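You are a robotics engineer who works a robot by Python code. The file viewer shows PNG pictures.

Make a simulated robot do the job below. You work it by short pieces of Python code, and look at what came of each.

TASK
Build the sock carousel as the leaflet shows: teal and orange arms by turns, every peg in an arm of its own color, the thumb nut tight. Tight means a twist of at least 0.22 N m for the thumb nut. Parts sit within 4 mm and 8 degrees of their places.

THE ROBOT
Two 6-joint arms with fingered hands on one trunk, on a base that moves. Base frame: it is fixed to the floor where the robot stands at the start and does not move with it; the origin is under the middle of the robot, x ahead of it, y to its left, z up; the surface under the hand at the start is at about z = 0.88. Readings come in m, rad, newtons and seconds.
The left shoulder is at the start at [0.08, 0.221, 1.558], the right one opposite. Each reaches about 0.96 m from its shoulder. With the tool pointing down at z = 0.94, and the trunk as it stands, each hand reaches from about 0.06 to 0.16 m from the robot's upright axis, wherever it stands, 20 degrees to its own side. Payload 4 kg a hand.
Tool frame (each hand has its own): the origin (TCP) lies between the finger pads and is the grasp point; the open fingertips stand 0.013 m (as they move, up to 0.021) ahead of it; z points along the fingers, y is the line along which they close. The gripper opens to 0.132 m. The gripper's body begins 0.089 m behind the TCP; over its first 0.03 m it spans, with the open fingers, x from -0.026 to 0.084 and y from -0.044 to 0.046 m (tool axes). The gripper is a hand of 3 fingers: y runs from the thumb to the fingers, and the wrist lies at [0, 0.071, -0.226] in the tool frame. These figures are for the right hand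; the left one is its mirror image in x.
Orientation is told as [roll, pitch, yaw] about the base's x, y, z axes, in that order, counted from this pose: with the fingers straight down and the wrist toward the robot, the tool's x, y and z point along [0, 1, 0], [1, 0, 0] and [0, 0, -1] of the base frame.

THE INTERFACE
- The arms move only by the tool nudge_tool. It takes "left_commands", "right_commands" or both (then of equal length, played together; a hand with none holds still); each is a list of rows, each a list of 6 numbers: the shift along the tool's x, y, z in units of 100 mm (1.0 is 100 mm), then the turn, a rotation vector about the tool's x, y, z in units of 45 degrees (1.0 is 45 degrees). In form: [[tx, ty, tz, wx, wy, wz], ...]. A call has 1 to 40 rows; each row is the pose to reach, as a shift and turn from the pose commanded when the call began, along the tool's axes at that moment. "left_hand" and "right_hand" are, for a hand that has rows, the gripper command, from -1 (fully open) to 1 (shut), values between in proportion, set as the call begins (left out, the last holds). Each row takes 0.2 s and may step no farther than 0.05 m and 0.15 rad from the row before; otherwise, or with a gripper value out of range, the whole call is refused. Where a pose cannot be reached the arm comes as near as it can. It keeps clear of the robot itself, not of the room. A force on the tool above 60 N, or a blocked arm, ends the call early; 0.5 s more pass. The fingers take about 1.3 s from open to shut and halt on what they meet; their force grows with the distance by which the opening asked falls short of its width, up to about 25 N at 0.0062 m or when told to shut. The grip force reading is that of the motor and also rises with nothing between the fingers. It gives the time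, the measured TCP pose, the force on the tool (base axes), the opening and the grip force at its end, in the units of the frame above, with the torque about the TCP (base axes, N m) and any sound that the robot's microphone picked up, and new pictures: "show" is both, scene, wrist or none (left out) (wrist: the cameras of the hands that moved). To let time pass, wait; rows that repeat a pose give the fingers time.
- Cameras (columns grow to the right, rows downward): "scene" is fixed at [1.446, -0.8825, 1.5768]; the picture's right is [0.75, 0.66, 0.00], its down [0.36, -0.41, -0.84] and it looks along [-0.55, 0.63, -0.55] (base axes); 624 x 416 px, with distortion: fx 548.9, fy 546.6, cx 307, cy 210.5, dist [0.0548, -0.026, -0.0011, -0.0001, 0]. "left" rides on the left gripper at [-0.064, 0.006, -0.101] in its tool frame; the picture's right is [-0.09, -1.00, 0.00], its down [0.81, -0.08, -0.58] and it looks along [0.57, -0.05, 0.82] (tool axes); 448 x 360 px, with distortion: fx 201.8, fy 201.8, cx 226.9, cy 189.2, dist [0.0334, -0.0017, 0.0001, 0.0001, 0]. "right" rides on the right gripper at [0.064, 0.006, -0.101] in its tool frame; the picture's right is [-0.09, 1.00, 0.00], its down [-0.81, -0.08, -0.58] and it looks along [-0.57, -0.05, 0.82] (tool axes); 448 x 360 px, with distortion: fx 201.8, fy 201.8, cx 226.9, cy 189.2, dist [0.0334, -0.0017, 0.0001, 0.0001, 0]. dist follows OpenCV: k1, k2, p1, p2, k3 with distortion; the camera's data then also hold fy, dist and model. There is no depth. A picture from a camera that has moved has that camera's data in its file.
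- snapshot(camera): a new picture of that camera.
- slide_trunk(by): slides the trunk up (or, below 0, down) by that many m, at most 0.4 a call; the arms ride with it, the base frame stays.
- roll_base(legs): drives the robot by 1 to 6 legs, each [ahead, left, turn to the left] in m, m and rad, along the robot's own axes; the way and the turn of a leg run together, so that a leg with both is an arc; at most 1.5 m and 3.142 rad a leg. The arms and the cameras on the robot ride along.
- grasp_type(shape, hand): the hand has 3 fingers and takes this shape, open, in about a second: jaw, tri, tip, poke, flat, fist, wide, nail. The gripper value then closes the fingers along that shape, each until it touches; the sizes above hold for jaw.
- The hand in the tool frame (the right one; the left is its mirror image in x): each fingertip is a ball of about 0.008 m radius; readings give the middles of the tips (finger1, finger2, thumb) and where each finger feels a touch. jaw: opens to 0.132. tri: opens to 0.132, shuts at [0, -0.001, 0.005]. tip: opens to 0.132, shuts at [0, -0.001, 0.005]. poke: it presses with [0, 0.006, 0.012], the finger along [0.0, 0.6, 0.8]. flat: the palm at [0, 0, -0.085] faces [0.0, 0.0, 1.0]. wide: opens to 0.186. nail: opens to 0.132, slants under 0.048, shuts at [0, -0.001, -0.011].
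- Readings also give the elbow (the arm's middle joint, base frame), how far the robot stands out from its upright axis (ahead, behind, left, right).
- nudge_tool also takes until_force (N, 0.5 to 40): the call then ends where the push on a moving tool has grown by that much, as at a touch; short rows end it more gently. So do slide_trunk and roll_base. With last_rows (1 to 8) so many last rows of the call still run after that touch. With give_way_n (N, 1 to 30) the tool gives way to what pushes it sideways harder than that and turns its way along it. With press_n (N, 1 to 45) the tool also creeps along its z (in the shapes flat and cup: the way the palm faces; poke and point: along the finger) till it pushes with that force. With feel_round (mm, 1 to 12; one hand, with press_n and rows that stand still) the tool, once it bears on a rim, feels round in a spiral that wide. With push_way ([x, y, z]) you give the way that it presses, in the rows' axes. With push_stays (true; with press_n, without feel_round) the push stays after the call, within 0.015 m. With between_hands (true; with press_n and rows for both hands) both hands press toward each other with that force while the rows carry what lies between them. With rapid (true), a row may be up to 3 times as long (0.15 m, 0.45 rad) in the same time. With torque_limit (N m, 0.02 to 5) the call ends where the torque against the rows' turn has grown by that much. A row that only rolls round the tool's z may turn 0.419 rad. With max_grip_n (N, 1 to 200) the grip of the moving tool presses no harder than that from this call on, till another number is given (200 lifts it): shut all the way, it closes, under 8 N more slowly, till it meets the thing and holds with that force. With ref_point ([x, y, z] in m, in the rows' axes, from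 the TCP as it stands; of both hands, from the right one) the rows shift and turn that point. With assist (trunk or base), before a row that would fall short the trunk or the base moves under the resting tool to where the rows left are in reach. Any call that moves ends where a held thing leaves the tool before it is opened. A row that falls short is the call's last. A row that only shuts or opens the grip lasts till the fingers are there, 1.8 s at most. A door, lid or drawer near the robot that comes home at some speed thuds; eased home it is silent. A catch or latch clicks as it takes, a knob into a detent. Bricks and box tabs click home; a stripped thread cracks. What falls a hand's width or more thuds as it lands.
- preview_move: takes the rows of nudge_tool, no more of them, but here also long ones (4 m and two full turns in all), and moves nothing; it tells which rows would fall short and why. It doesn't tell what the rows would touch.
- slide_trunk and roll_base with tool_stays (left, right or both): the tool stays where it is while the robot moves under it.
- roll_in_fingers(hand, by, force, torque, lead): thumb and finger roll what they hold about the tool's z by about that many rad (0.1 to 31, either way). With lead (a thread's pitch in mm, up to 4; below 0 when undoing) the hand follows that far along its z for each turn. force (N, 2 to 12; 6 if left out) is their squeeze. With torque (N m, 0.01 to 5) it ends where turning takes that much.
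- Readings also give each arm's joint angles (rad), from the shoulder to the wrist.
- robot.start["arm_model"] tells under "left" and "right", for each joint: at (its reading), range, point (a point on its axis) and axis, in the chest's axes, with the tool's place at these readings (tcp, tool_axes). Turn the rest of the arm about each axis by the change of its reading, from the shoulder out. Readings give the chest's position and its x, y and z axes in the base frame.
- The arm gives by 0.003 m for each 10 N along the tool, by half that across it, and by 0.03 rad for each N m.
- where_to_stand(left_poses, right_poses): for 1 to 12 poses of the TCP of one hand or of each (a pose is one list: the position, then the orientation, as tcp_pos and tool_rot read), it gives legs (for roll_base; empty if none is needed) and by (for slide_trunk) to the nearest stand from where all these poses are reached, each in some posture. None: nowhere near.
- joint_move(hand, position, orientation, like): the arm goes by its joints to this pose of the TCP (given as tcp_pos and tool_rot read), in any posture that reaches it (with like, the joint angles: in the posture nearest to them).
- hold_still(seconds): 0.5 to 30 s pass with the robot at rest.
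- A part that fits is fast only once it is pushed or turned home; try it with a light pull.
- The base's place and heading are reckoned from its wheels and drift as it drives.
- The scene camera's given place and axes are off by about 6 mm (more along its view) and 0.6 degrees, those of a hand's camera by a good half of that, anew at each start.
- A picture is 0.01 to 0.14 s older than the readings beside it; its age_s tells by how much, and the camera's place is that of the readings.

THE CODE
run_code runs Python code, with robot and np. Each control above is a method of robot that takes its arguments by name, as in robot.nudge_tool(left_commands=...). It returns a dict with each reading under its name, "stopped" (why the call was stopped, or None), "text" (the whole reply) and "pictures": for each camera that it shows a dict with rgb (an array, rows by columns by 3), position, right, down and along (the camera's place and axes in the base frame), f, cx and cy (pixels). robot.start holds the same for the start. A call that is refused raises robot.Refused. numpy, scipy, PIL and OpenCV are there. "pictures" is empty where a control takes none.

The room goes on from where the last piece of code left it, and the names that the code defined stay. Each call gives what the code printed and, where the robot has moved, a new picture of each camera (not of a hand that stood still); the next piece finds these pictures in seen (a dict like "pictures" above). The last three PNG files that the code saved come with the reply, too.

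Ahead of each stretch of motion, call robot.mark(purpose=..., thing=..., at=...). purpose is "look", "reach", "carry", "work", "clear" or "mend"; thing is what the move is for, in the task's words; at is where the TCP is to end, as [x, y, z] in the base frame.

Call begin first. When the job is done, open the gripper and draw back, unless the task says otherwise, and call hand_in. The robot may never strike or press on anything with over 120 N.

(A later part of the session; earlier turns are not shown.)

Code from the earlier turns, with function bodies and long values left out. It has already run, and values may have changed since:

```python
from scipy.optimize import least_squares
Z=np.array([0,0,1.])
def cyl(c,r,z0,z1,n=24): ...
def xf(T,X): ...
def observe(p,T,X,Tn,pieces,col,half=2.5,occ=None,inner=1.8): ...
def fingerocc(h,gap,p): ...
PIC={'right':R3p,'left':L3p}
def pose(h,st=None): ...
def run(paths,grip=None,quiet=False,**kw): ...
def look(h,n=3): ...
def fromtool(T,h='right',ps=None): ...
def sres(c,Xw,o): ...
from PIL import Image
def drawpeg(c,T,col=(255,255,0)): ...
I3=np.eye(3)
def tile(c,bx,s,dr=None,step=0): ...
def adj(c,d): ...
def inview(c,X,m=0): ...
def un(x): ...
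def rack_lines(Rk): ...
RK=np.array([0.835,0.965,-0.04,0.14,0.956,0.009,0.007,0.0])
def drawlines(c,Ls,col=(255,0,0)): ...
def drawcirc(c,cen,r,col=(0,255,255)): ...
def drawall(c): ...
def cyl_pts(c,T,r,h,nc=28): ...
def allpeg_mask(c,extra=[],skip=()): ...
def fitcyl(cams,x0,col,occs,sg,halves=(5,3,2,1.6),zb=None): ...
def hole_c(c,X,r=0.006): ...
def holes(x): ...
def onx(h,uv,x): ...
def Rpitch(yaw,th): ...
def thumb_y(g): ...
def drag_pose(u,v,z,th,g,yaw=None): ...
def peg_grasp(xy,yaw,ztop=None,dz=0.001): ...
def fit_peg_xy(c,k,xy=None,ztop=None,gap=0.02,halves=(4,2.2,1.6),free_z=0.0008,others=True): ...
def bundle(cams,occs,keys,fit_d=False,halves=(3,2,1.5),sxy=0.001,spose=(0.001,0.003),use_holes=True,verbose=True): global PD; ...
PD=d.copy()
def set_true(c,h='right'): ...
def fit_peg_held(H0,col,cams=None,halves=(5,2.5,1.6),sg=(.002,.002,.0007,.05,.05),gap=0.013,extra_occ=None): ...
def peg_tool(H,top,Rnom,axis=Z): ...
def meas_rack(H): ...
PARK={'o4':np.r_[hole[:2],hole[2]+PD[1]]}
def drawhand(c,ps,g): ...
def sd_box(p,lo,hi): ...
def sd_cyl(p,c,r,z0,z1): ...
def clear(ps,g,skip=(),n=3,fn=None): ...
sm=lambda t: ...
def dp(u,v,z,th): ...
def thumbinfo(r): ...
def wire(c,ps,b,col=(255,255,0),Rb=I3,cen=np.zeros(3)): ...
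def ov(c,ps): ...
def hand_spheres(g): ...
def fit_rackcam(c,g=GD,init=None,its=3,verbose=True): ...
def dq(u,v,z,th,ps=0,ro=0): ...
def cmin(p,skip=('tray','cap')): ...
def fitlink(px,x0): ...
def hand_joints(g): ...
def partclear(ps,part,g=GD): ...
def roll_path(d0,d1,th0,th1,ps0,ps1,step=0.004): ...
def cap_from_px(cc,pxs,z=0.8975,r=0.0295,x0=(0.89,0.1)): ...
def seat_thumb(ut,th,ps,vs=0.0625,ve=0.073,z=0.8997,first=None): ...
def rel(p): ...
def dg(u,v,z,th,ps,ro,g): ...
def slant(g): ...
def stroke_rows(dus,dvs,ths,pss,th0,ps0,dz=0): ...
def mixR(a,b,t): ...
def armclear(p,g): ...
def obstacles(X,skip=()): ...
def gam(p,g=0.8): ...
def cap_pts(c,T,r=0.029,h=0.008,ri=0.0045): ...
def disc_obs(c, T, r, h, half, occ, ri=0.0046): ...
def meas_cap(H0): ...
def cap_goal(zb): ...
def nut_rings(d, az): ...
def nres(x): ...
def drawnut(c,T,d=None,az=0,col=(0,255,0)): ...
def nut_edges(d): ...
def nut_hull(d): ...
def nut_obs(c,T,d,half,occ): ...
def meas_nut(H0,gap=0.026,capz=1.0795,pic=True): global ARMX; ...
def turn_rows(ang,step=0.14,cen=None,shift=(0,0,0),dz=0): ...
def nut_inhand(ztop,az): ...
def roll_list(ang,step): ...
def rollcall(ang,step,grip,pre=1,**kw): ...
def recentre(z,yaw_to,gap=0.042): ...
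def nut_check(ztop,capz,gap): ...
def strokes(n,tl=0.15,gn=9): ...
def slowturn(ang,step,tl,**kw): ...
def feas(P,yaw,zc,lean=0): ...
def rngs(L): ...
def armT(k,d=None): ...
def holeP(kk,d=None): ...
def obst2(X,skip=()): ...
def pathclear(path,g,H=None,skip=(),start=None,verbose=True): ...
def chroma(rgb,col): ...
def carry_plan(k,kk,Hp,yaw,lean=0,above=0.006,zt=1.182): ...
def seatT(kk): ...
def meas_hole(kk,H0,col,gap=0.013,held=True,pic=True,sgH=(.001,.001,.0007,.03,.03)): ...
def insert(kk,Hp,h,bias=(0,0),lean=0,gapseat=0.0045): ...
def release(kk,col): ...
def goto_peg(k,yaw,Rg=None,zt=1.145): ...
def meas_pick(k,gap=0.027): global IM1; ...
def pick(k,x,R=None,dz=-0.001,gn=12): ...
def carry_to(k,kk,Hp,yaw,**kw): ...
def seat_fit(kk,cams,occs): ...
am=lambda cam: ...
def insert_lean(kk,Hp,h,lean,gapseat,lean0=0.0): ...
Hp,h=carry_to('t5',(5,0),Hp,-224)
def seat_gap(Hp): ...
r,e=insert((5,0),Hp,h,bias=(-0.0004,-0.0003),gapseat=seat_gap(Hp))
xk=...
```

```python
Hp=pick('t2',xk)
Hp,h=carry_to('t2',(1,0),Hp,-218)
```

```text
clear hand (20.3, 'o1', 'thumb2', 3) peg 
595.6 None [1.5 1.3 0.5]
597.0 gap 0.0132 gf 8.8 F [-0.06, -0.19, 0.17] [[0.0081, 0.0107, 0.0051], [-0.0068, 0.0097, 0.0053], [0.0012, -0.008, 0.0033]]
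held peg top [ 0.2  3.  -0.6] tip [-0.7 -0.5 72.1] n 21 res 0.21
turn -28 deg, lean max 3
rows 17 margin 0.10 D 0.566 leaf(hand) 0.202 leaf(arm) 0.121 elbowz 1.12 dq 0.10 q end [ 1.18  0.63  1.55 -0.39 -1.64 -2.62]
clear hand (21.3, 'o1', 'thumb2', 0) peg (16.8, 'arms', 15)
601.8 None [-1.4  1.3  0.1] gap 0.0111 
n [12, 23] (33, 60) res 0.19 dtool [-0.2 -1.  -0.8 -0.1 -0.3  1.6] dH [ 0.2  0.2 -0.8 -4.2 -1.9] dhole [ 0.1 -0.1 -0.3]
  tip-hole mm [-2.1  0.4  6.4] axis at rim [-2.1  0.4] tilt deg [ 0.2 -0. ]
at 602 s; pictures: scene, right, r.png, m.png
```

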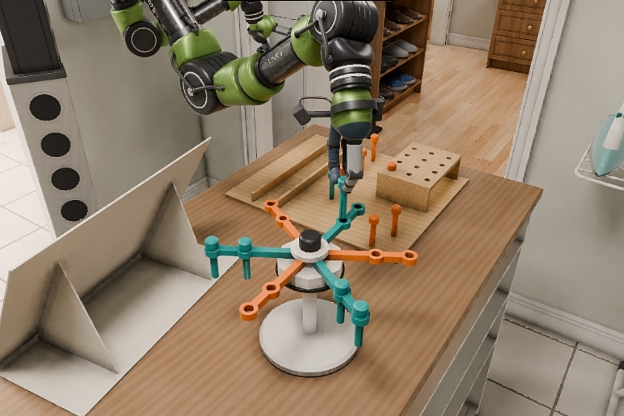

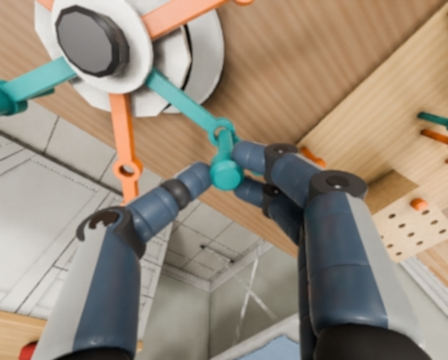

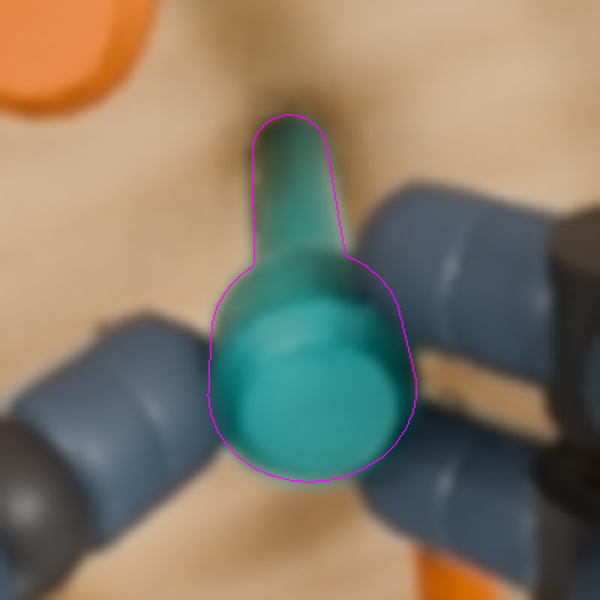

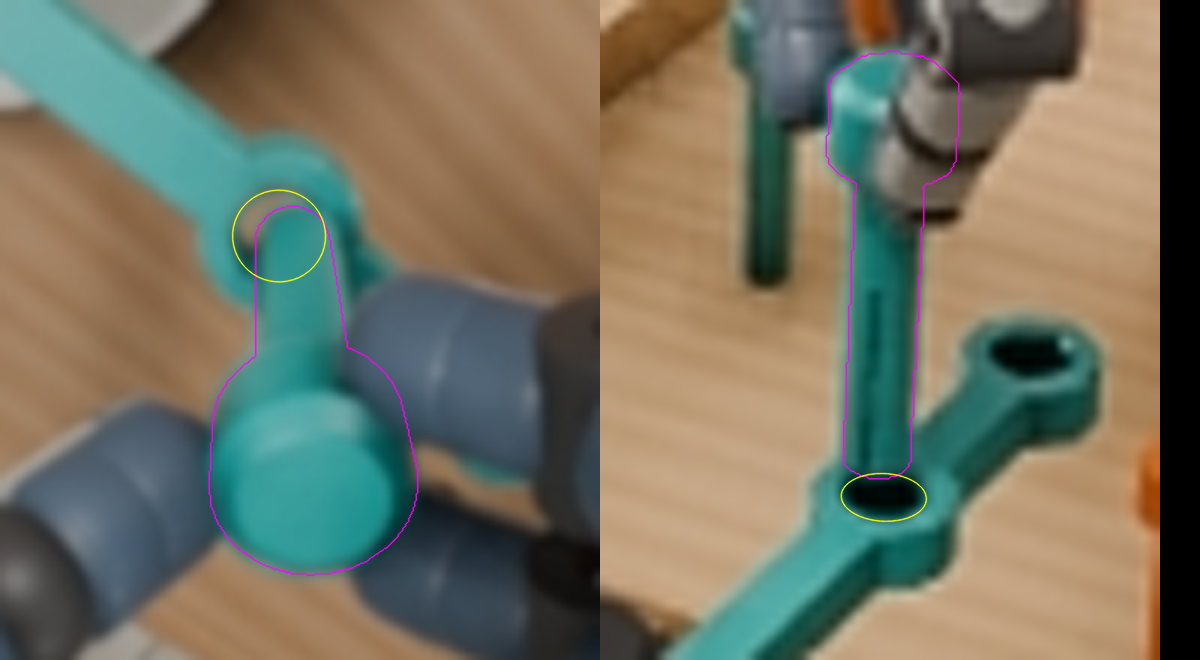

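```python
r,e=insert((1,0),Hp,h,gapseat=seat_gap(Hp))
if e[2]<6:
    release((1,0),'t')
    goto_peg('t1',-180)
    xk=meas_pick('t1')
```

```text
clear hand (23.0, 'nut', 'thumb2', 15) peg 
605.6 None err [ 2.9  1.3 -0.1] F [0.1, 0.5, 0.0] 
606.9 gap 0.0256 [-0.78, 0.1, -0.13]  None
turn 38 deg, lean max 0
rows 14 margin 0.28 D 0.581 leaf(hand) 0.155 leaf(arm) 0.113 elbowz 1.12 dq 0.12 q end [ 0.53  0.02  1.96 -0.41 -1.41 -2.54]
clear hand (16.8, 't1', 'f1nail', 11) peg 
610.9 None [-1.2  0.7 -0.1] 
peg t1 cam d [-0.9 -1.4  2.1 -1.6 -0.   0.5] d mm [-0.1 -0.2  1.5] n 46 res 0.23
at 611 s; pictures: scene, right, r.png
```

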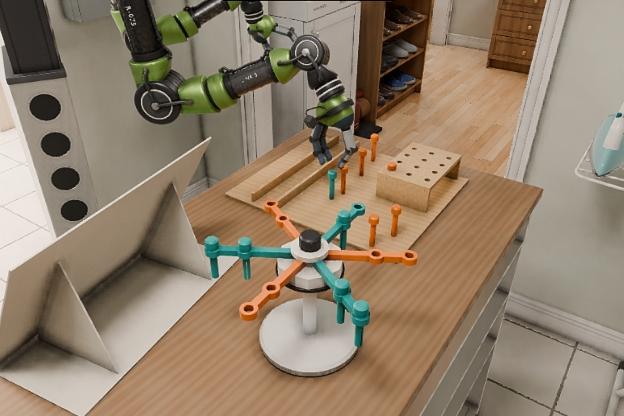

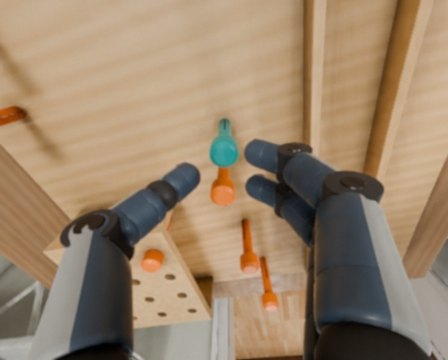

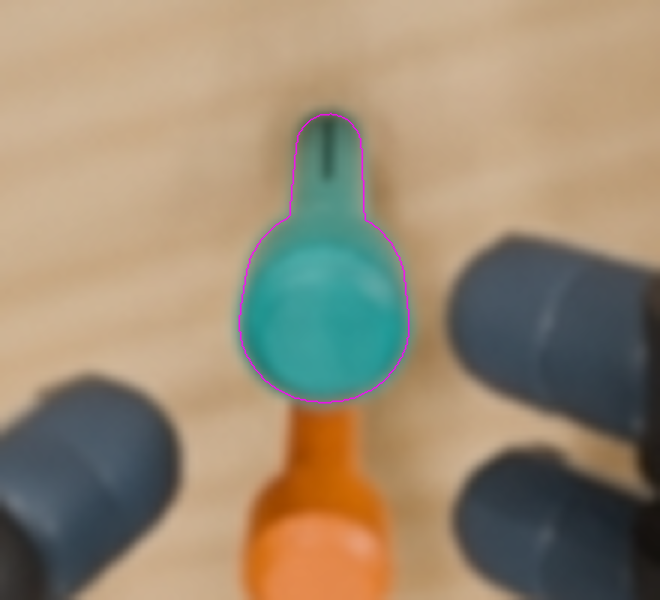

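```python
Hp=pick('t1',xk,dz=-0.0015)
Hp,h=carry_to('t1',(1,1),Hp,-212)
```

```text
clear hand (16.4, 'o1', 'f22', 3) peg 
612.7 None [ 2.4  1.4 -0.6]
614.1 gap 0.011 gf 9.5 F [-0.2, -0.04, 0.14] [[0.0097, 0.0109, 0.0068], [-0.0056, 0.0101, 0.0047], [0.0008, -0.0069, 0.0039]]
held peg top [ 1.3  3.5 -2. ] tip [-0.4  0.6 70.7] n 22 res 0.16
turn -32 deg, lean max 0
rows 14 margin 0.12 D 0.559 leaf(hand) 0.196 leaf(arm) 0.137 elbowz 1.12 dq 0.12 q end [ 1.09  0.61  1.58 -0.39 -1.64 -2.64]
clear hand (9.4, 'o1', 'f22', 0) peg (17.7, 'arms', 12)
618.1 None [-1.8 -1.6  0.1] gap 0.0102 
n [8, 24] (41, 45) res 0.17 dtool [-0.6  0.7  1.2  0.1  2.1  1.5] dH [-0.  -0.3 -0.1  1.5  2.2] dhole [ 0.2  0.2 -0.3]
  tip-hole mm [-2.  -1.3  7.7] axis at rim [-1.9 -1.3] tilt deg [-0.3  0.1]
at 618 s; pictures: scene, right, r.png, m.png
```

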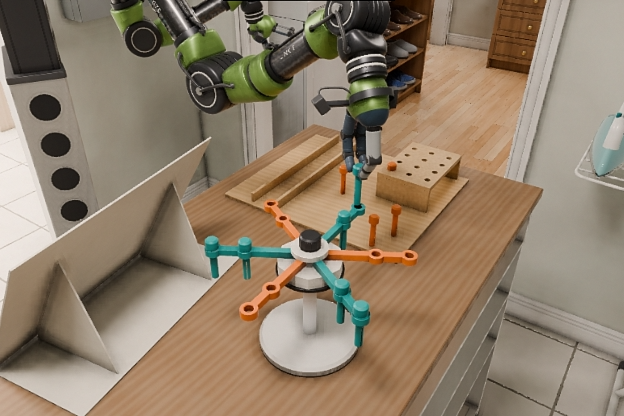

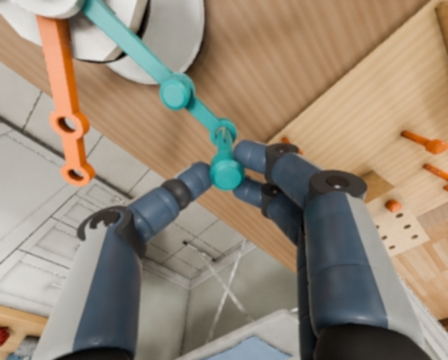

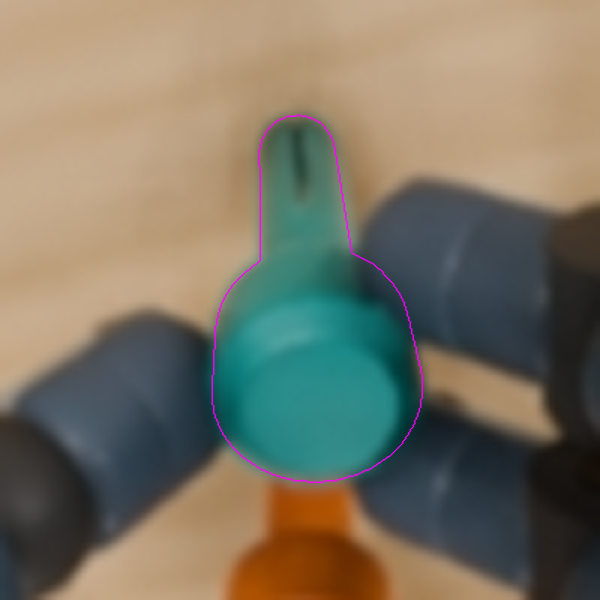

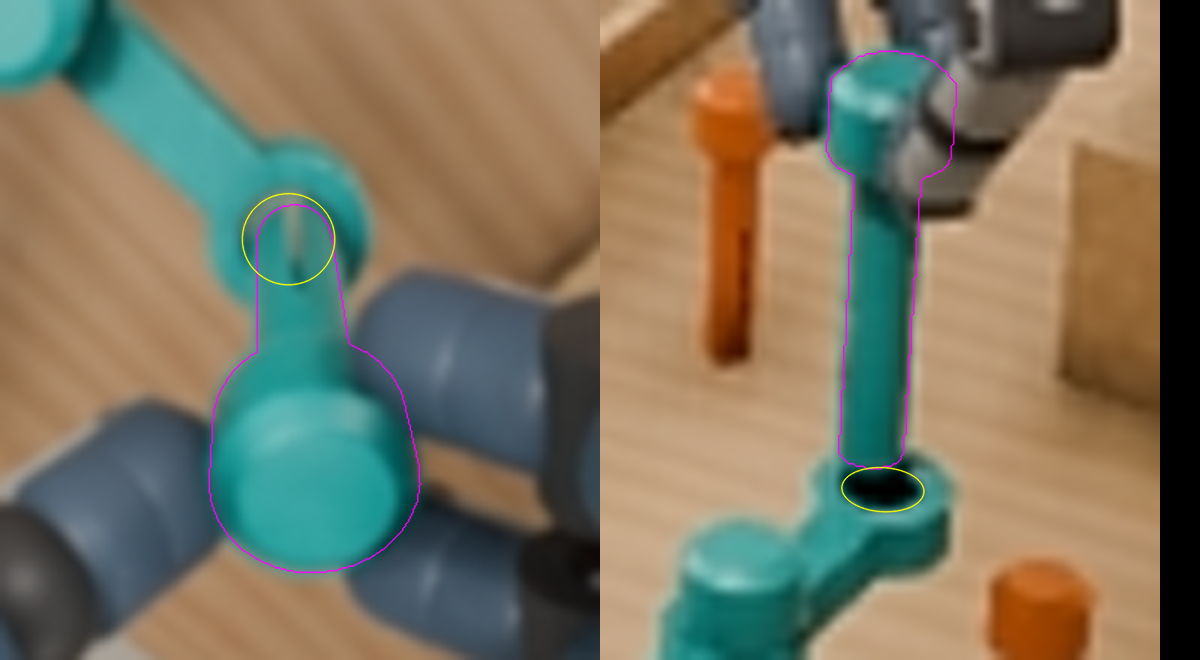

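```python
r,e=insert((1,1),Hp,h,gapseat=seat_gap(Hp))
if e[2]<6:
    release((1,1),'t')
    goto_peg('o1',-208)
    xk=meas_pick('o1')
```

```text
clear hand (19.8, 's10', 'thumb2', 15) peg 
621.7 None err [ 0.3 -0.  -2.6] F [0.2, 0.5, -0.4] 
623.0 gap 0.0279 [-0.13, -0.12, -0.46]  None
turn 4 deg, lean max 0
rows 14 margin 0.22 D 0.571 leaf(hand) 0.183 leaf(arm) 0.129 elbowz 1.12 dq 0.09 q end [ 0.42  0.16  1.8  -0.66 -1.67 -2.06]
clear hand (16.8, 'o1', 'f2nail', 11) peg 
626.9 None [-0.3 -0.3 -0.8] 
peg o1 cam d [ 0.4  0.2 -0.2  0.4 -0.3 -0.1] d mm [0.2 0.3 1.7] n 39 res 0.19
at 627 s; pictures: scene, right, r.png
```

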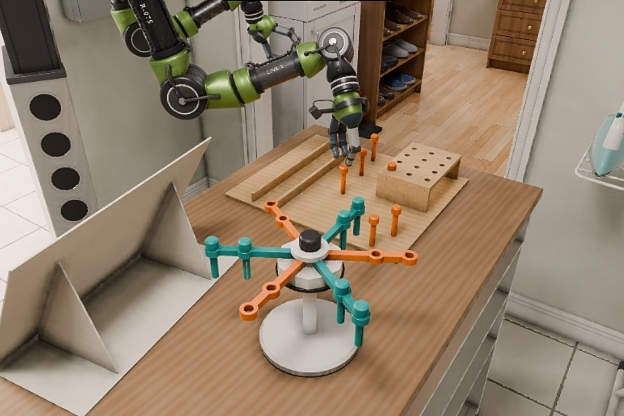

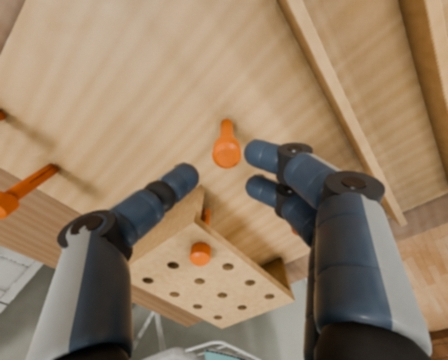

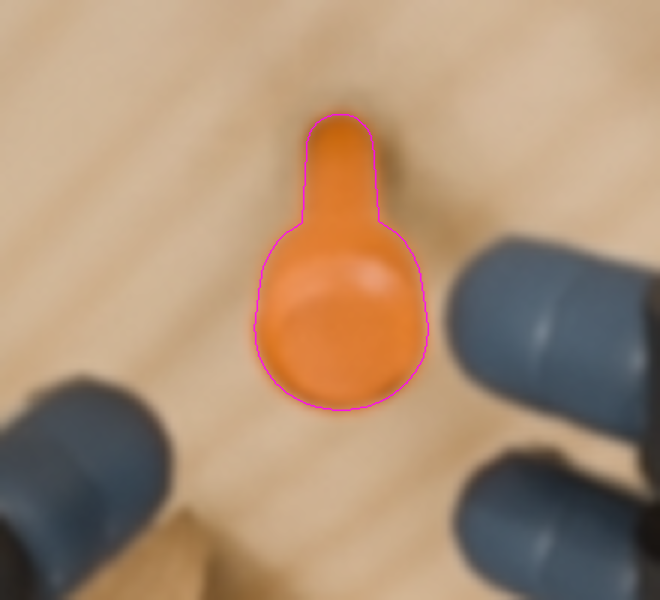

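```python
Hp=pick('o1',xk,dz=-0.0015,gn=9)
Hp,h=carry_to('o1',(4,1),Hp,-232)
```

```text
clear hand (53.4, 'o2', 'f21', 4) peg 
628.8 None [-1.1  1.   0.4]
630.1 gap 0.0122 gf 6.0 F [-0.04, 0.21, 0.19] [[0.0071, 0.01, 0.0053], [-0.0069, 0.0095, 0.0051], [0.0003, -0.0073, 0.0032]]
held peg top [ 0.3  2.8 -1.1] tip [-0.1  0.5 71.6] n 23 res 0.12
turn -24 deg, lean max 9
rows 21 margin 0.10 D 0.651 leaf(hand) 0.143 leaf(arm) 0.103 elbowz 1.12 dq 0.15 q end [ 1.55  0.86  1.1  -0.33 -1.39 -2.65]
clear hand (55.1, 'o2', 'f21', 0) peg (17.4, 'arms', 19)
635.3 None [ 1.6 -0.   5.1] gap 0.0114 
n [14, 17] (42, 56) res 0.21 dtool [ 0.2  0.4 -1.4 -0.7  1.2  1.8] dH [ -0.4  -0.4   0.5   3.8 -22.7] dhole [ 0.3  0.4 -0.4]
  tip-hole mm [3.8 0.3 9.5] axis at rim [4.1 0.3] tilt deg [-1.5 -0.3]
at 635 s; pictures: scene, right, r.png, m.png
```

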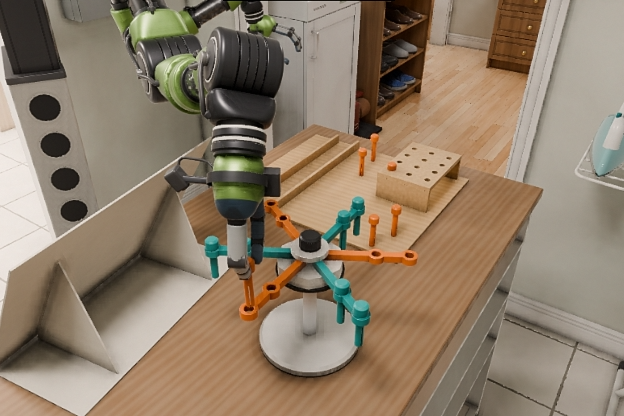

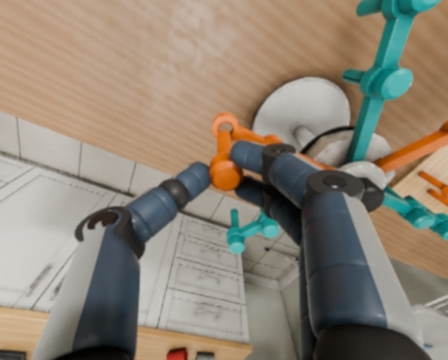

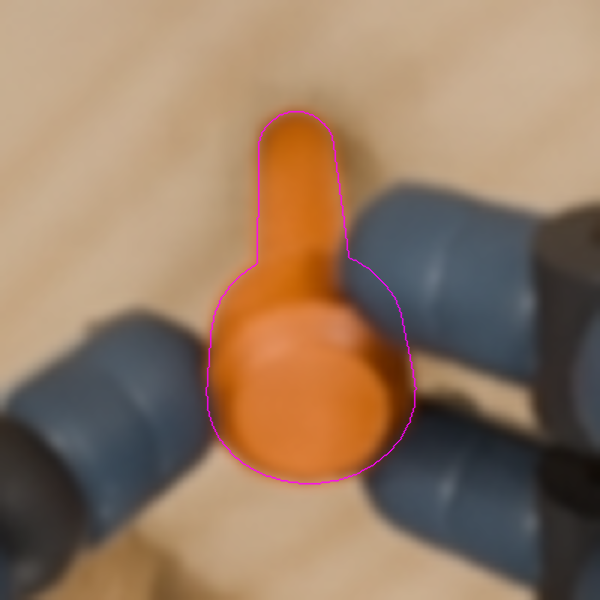

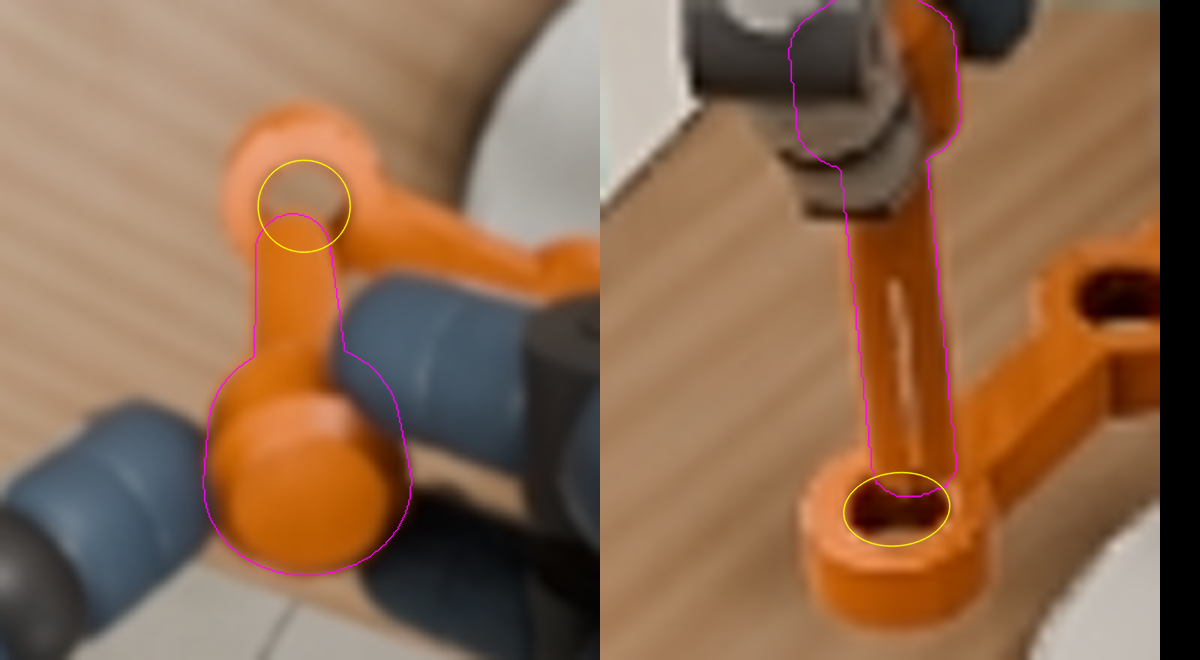

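```python
def close_in(kk,Hp,h,col,bias=(0,0),s=0.006):
    P0,R0_=pose('right');g=peg_tool(Hp,h+np.r_[bias,0]+Z*(PD[4]+s),R0_,Z)
    r=run({'right':[((P0+g[0])/2,mixR(R0_,g[1],0.5)),g]},until_force=2.5,quiet=True);print(r['clock'],r['stopped'],((pose('right')[0]-g[0])*1000).round(1))
    return meas_hole(kk,Hp,col,sgH=(.0004,.0004,.0005,.004,.006))
Hp,h=close_in((4,1),Hp,h,'o',bias=(0.00045,0.0004))
```

```text
636.2 None [-2.7 -1.1  0.1]
n [13, 17] (23, 57) res 0.19 dtool [ 1.4  1.3  0.4 -0.2  0.5  0.4] dH [-0.1 -0.   0.3  1.4 -3.9] dhole [ 0.3  0.3 -0.4]
  tip-hole mm [-0.4  0.8  6.2] axis at rim [-0.4  0.8] tilt deg [-0.3 -0. ]
at 636 s; pictures: scene, right, m.png
```

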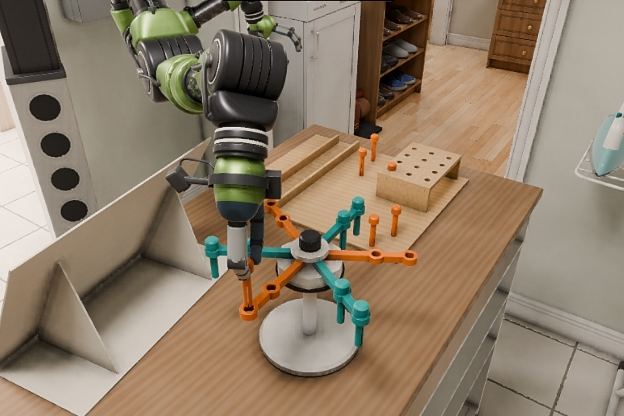

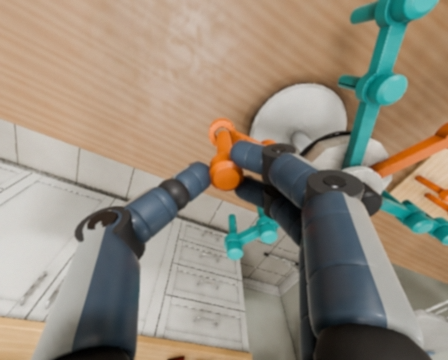

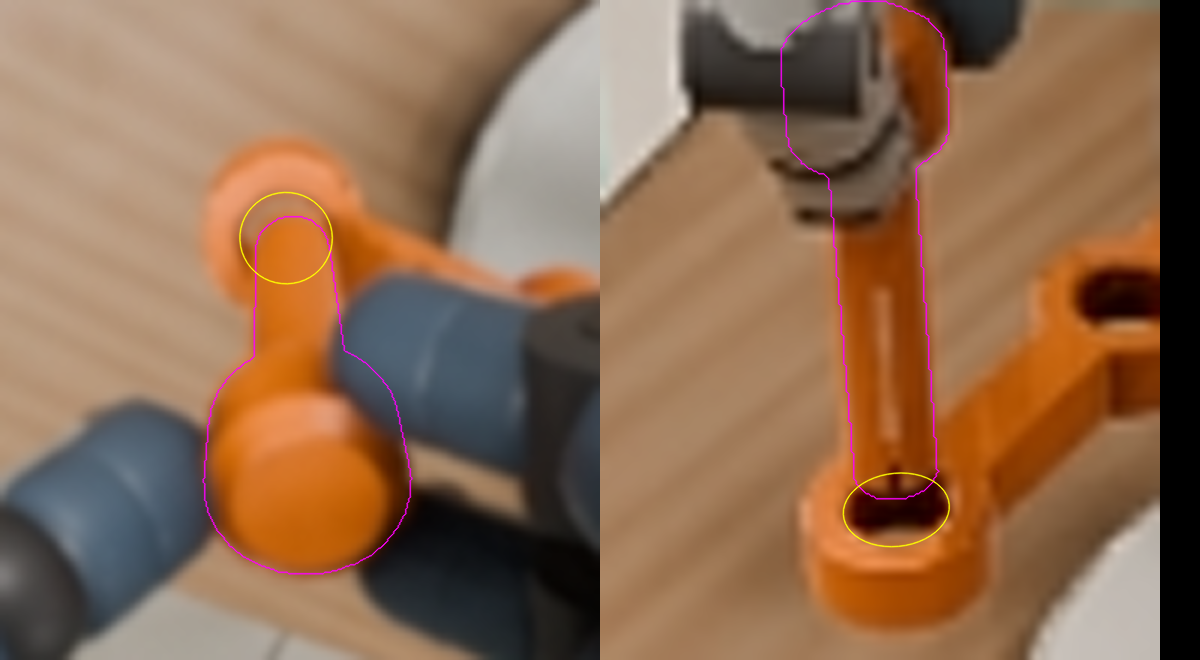

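```python
r,e=insert((4,1),Hp,h,bias=(0.0002,0.0002),gapseat=seat_gap(Hp))
if e[2]<6:
    release((4,1),'o')
    goto_peg('o2',-203)
    xk=meas_pick('o2')
```

```text
clear hand (58.9, 'nut', 'f21', 15) peg 
639.9 None err [-0.3  1.1  0.3] F [-0.2, -0.4, -0.1] 
641.2 gap 0.0271 [0.08, -0.03, 0.01]  None
turn 29 deg, lean max 0
rows 23 margin 0.18 D 0.662 leaf(hand) 0.144 leaf(arm) 0.098 elbowz 1.14 dq 0.16 q end [ 0.25  0.3   1.6  -0.68 -1.68 -1.96]
clear hand (16.8, 'o2', 'f2nail', 20) peg 
646.8 None [ 2.1 -1.5  0.5] 
peg o2 cam d [ 0.   0.7  0.3 -0.6 -0.8  0.1] d mm [0.3 0.4 1.3] n 38 res 0.17
at 647 s; pictures: scene, right, r.png
```

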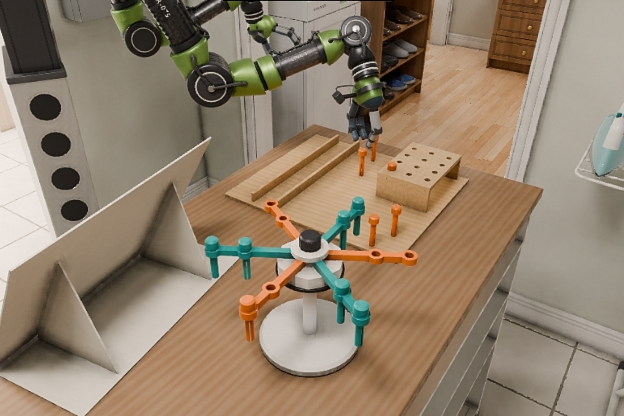

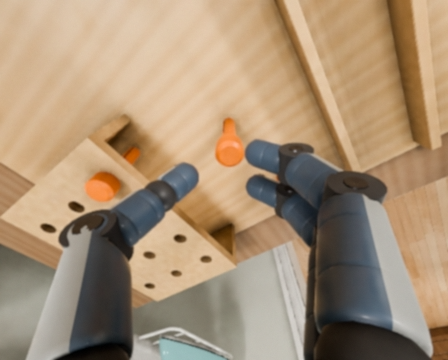

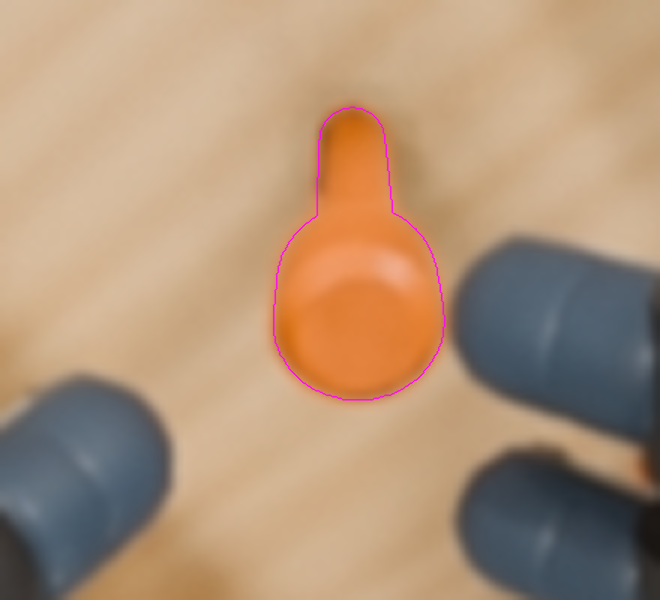

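```python
Hp=pick('o2',xk,dz=-0.0015,gn=9)
Hp,h=carry_to('o2',(4,0),Hp,-230)
```

```text
clear hand (38.2, 'plate', 'thumb1', 4) peg 
648.6 None [0.9 0.6 1.8]
649.9 gap 0.0129 gf 6.7 F [-0.04, -0.14, 0.31] [[0.0083, 0.0096, 0.005], [-0.0066, 0.0099, 0.005], [-0.0014, -0.0079, 0.0036]]
held peg top [-0.5  2.6  0.3] tip [-2.   0.2 73. ] n 22 res 0.14
turn -27 deg, lean max 10
rows 23 margin 0.09 D 0.628 leaf(hand) 0.161 leaf(arm) 0.104 elbowz 1.14 dq 0.12 q end [ 1.48  0.79  1.24 -0.35 -1.47 -2.65]
clear hand (43.7, 'o3', 'f21', 0) peg (12.5, 'nut', 18)
655.5 None [-3.9  0.4 -0.1] gap 0.0129 
n [9, 16] (26, 42) res 0.18 dtool [ 0.7  0.1 -0.  -3.2  0.2  0.2] dH [ 0.4  0.2 -0.7 -0.8 21.6] dhole [-0.4  0.1 -0.6]
  tip-hole mm [-4.4 -1.1  7.2] axis at rim [-4.5 -1.3] tilt deg [1.1 1.2]
at 656 s; pictures: scene, right, r.png, m.png
```

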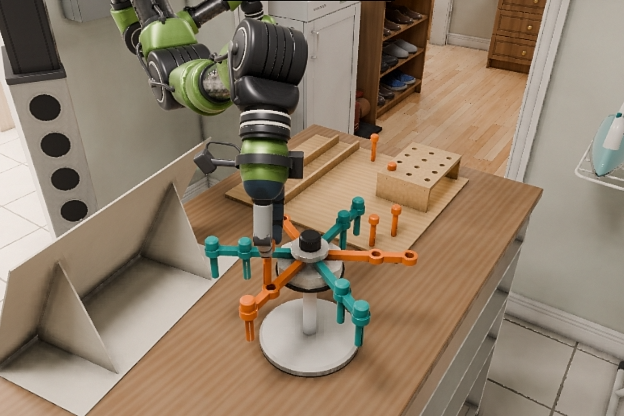

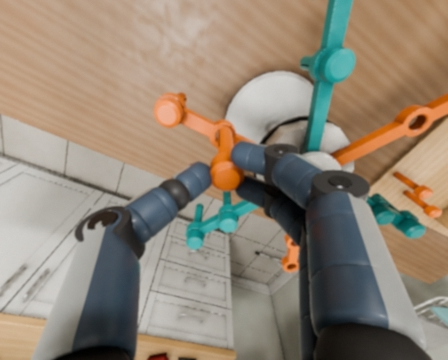

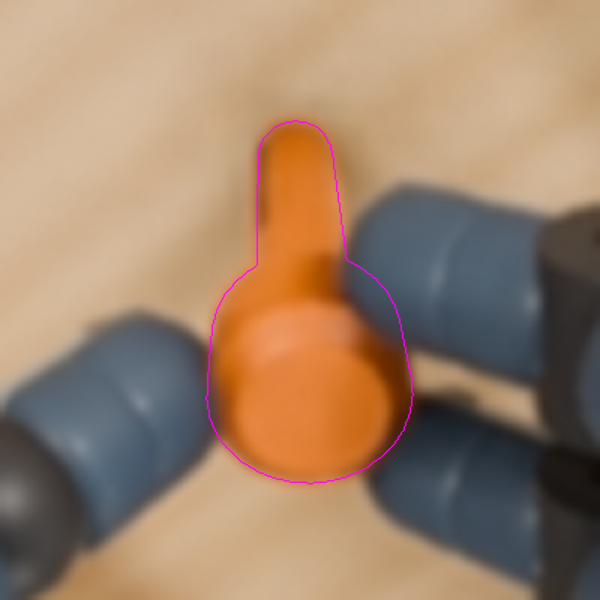

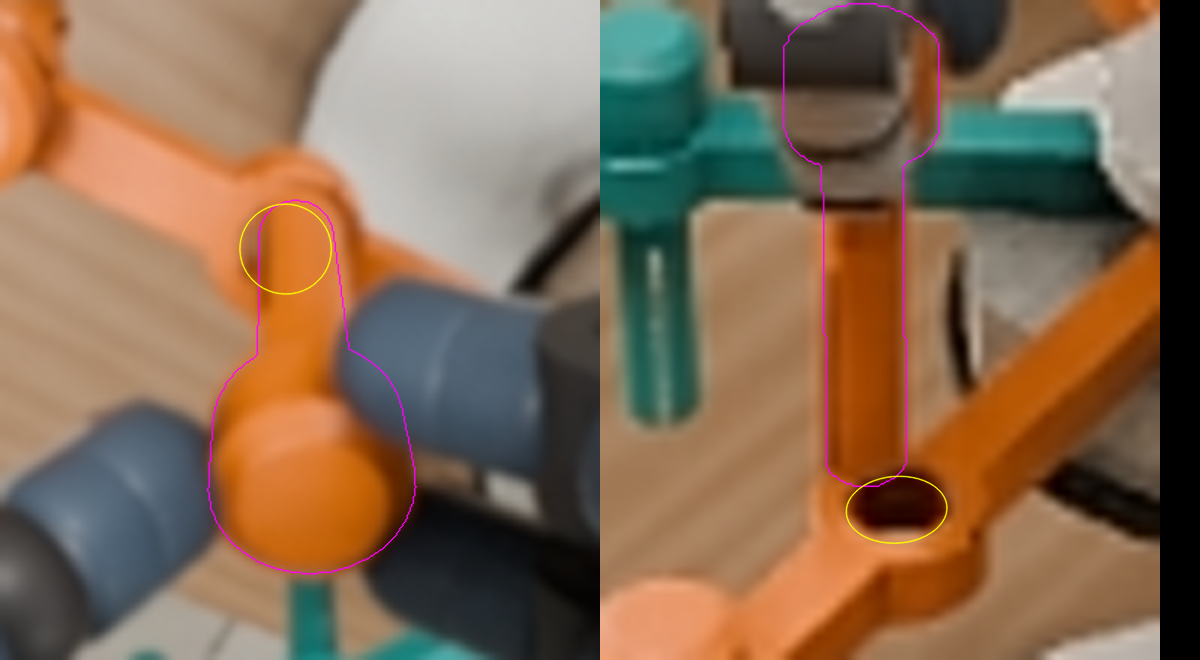

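```python
Hp,h=close_in((4,0),Hp,h,'o',s=0.005)
def off_mm(Hp,h):return np.linalg.norm((xf(fromtool(Hp),np.array([0,0,-PD[4]]))-h)[:2])*1000
if off_mm(Hp,h)<2.6:
    r,e=insert((4,0),Hp,h,gapseat=seat_gap(Hp))
    if e[2]<6:
        release((4,0),'o')
        goto_peg('o3',-198)
        xk=meas_pick('o3')
```

```text
656.4 None [-0.2 -0.2  1.6]
n [12, 12] (30, 43) res 0.19 dtool [ 0.4  0.8 -0.9 -3.4  2.5  0.4] dH [-0.1  0.1 -0.  -1.6  6.3] dhole [-0.4  0.2 -0.4]
  tip-hole mm [-0.2  0.2  5.6] axis at rim [-0.2  0.2] tilt deg [0.4 0.3]
clear hand (11.4, 's41', 'thumb2', 15) peg 
660.2 None err [-0.1  1.   1.8] F [0.5, -1.0, -0.2] 
661.5 gap 0.0268 [0.04, -0.1, 0.08]  None
turn 32 deg, lean max 0
rows 24 margin 0.19 D 0.637 leaf(hand) 0.152 leaf(arm) 0.100 elbowz 1.15 dq 0.13 q end [ 0.12  0.44  1.38 -0.68 -1.64 -1.89]
clear hand (16.8, 'o3', 'f1nail', 21) peg 
667.5 None [-2.9  1.4  5.5] 
peg o3 cam d [-1.4 -0.8 -0.1 -1.5 -2.7  0.2] d mm [0.5 0.6 1.4] n 46 res 0.16
at 668 s; pictures: scene, right, m.png, r.png
```

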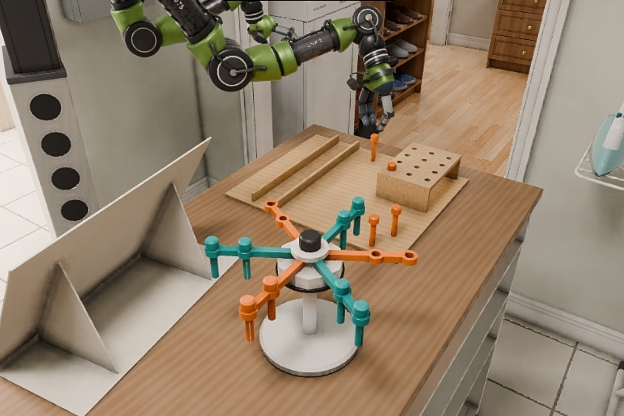

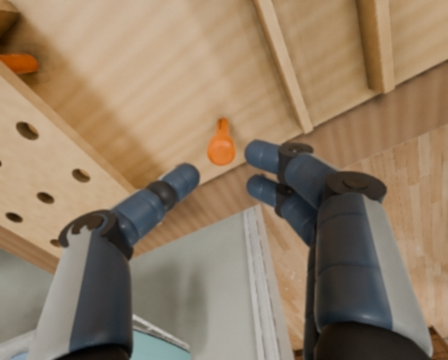

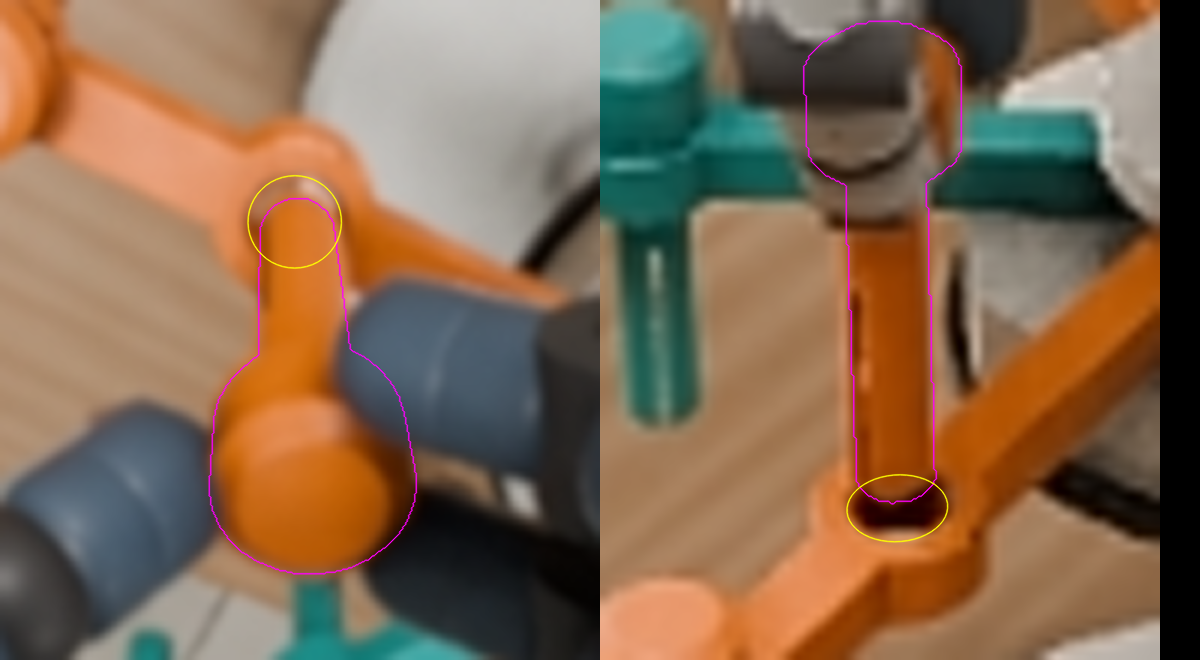

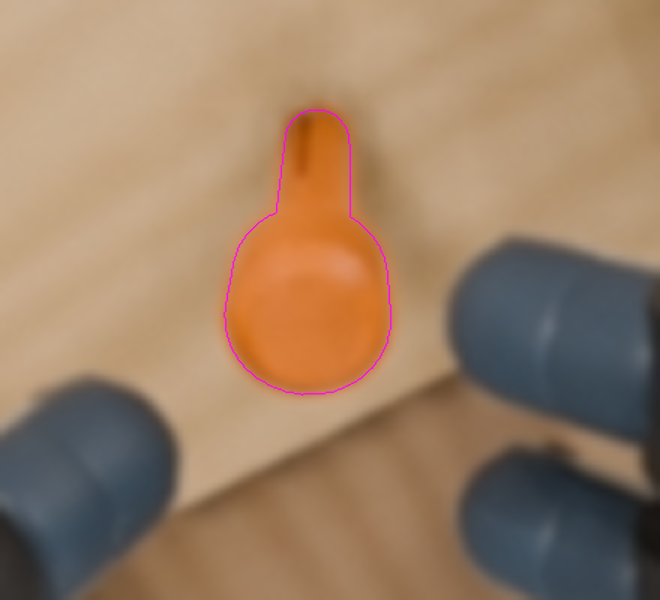

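```python
Hp=pick('o3',xk,dz=-0.0012,gn=9)
Hp,h=carry_to('o3',(2,0),Hp,-222)
```

```text
clear hand (43.7, 'rails', 'f1nail', 5) peg 
669.6 None [ 1.6  1.3 -1.2]
671.0 gap 0.0133 gf 6.4 F [-0.01, 0.01, 0.16] [[0.0066, 0.0124, 0.0054], [-0.0066, 0.0085, 0.0056], [-0.0012, -0.0072, 0.0036]]
held peg top [ 0.6  3.2 -2.7] tip [ 1.6  0.6 70. ] n 24 res 0.20
turn -24 deg, lean max 12
rows 21 margin 0.10 D 0.610 leaf(hand) 0.123 leaf(arm) 0.107 elbowz 1.14 dq 0.14 q end [ 1.3   0.45  1.86 -0.35 -1.73 -2.69]
clear hand (51.8, 'rails', 'f1nail', 0) peg (17.2, 'arms', 19)
676.4 None [-0.2 -0.2 -1.4] gap 0.0127 
n [13, 11] (62, 42) res 0.20 dtool [-0.5 -0.1 -0.  -1.5 -0.   0.9] dH [ -0.2  -0.9   0.4   0.5 -16.5] dhole [ 0.2  0.2 -0.2]
  tip-hole mm [ 0.9 -0.2  4.3] axis at rim [ 1.  -0.2] tilt deg [-0.9 -0.7]
at 676 s; pictures: scene, right, r.png, m.png
```

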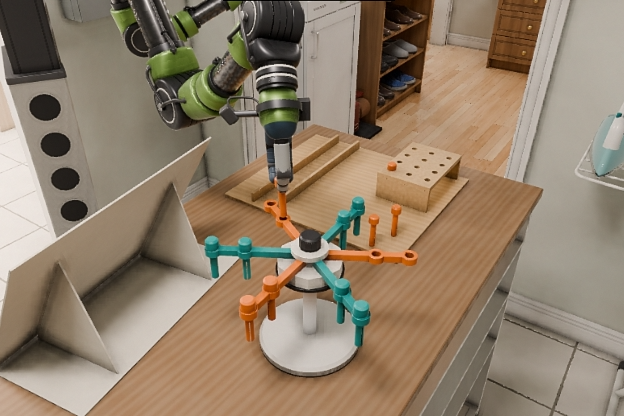

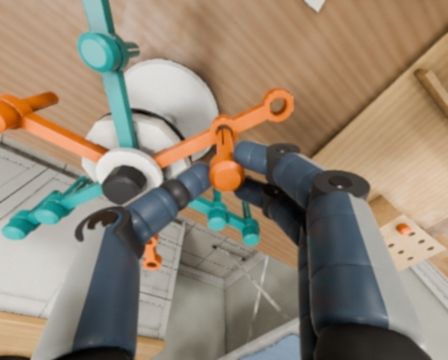

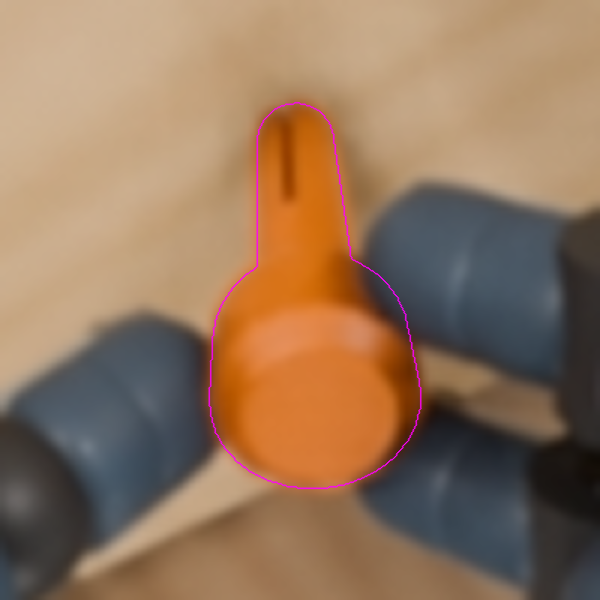

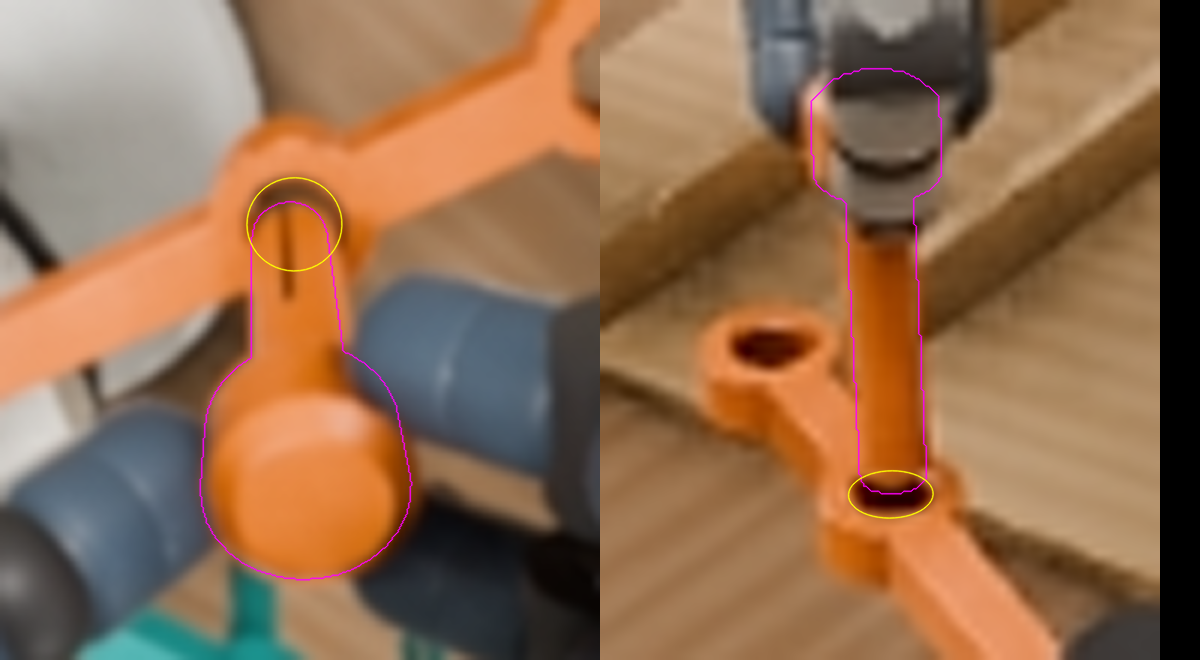

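```python
r,e=insert((2,0),Hp,h,bias=(0.0005,-0.0004),gapseat=seat_gap(Hp))
if e[2]<6:
    release((2,0),'o')
    goto_peg('o4',-212)
    c=look('right',6);cc,d0=fit_rackcam(c,g=0.027);set_true(cc)
    x0=np.array(PARK['o4']);x=x0.copy();oc=fingerocc('right',0.027,PIC['right'])
    def head_obs(cam,x,hf):
        X,Tn=cyl_pts(cam,(x,I3),PD[0],PD[1],36);X=X.copy();X[:,2]=np.minimum(X[:,2],-0.002);return X,observe(cam,(x,I3),X,Tn,[cyl([0,0],PD[0],-PD[1],-0.002,40)],'O',hf,oc,1.5)
    for hf in (4,2.2,1.6):
        X,o=head_obs(cc,x,hf);s=least_squares(lambda x:np.r_[sres(cc,X+x,o)/0.4,(x-x0)/[.003,.003,.0005]],x,loss='soft_l1',x_scale=0.001);x=s.x
    print('o4',((x-x0)*1000).round(1),len(o[0]),x);xk=x
    Image.fromarray(tile(c,(150,90,300,220),6,drawpeg(cc,(x,I3),(255,0,255))+drawlines(cc,rack_lines(RK)[0]))).save('/tmp/r.png')
```

```text
clear hand (15.6, 'nut', 'thumb2', 15) peg 
680.0 None err [-0.2 -1.4 -0.5] F [-0.7, -0.1, 1.1] 
681.4 gap 0.0266 [0.13, 0.26, 0.08]  None
turn 10 deg, lean max 0
rows 16 margin 0.18 D 0.604 leaf(hand) 0.107 leaf(arm) 0.095 elbowz 1.16 dq 0.10 q end [ 0.42  0.47  1.37 -0.67 -1.62 -1.93]
clear hand (19.1, 'parko4', 'f2nail', 13) peg 
685.9 None [2.3 1.8 1.2] 
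cam fix uvz mm [ 0.5 -0.9 -0.9] [-2.2  0.8  2.3] 6 res 0.216
o4 [ 1.7  0.4 -0.1] 40 [0.8524 0.0904 0.9694]
at 686 s; pictures: scene, right, r.png
```

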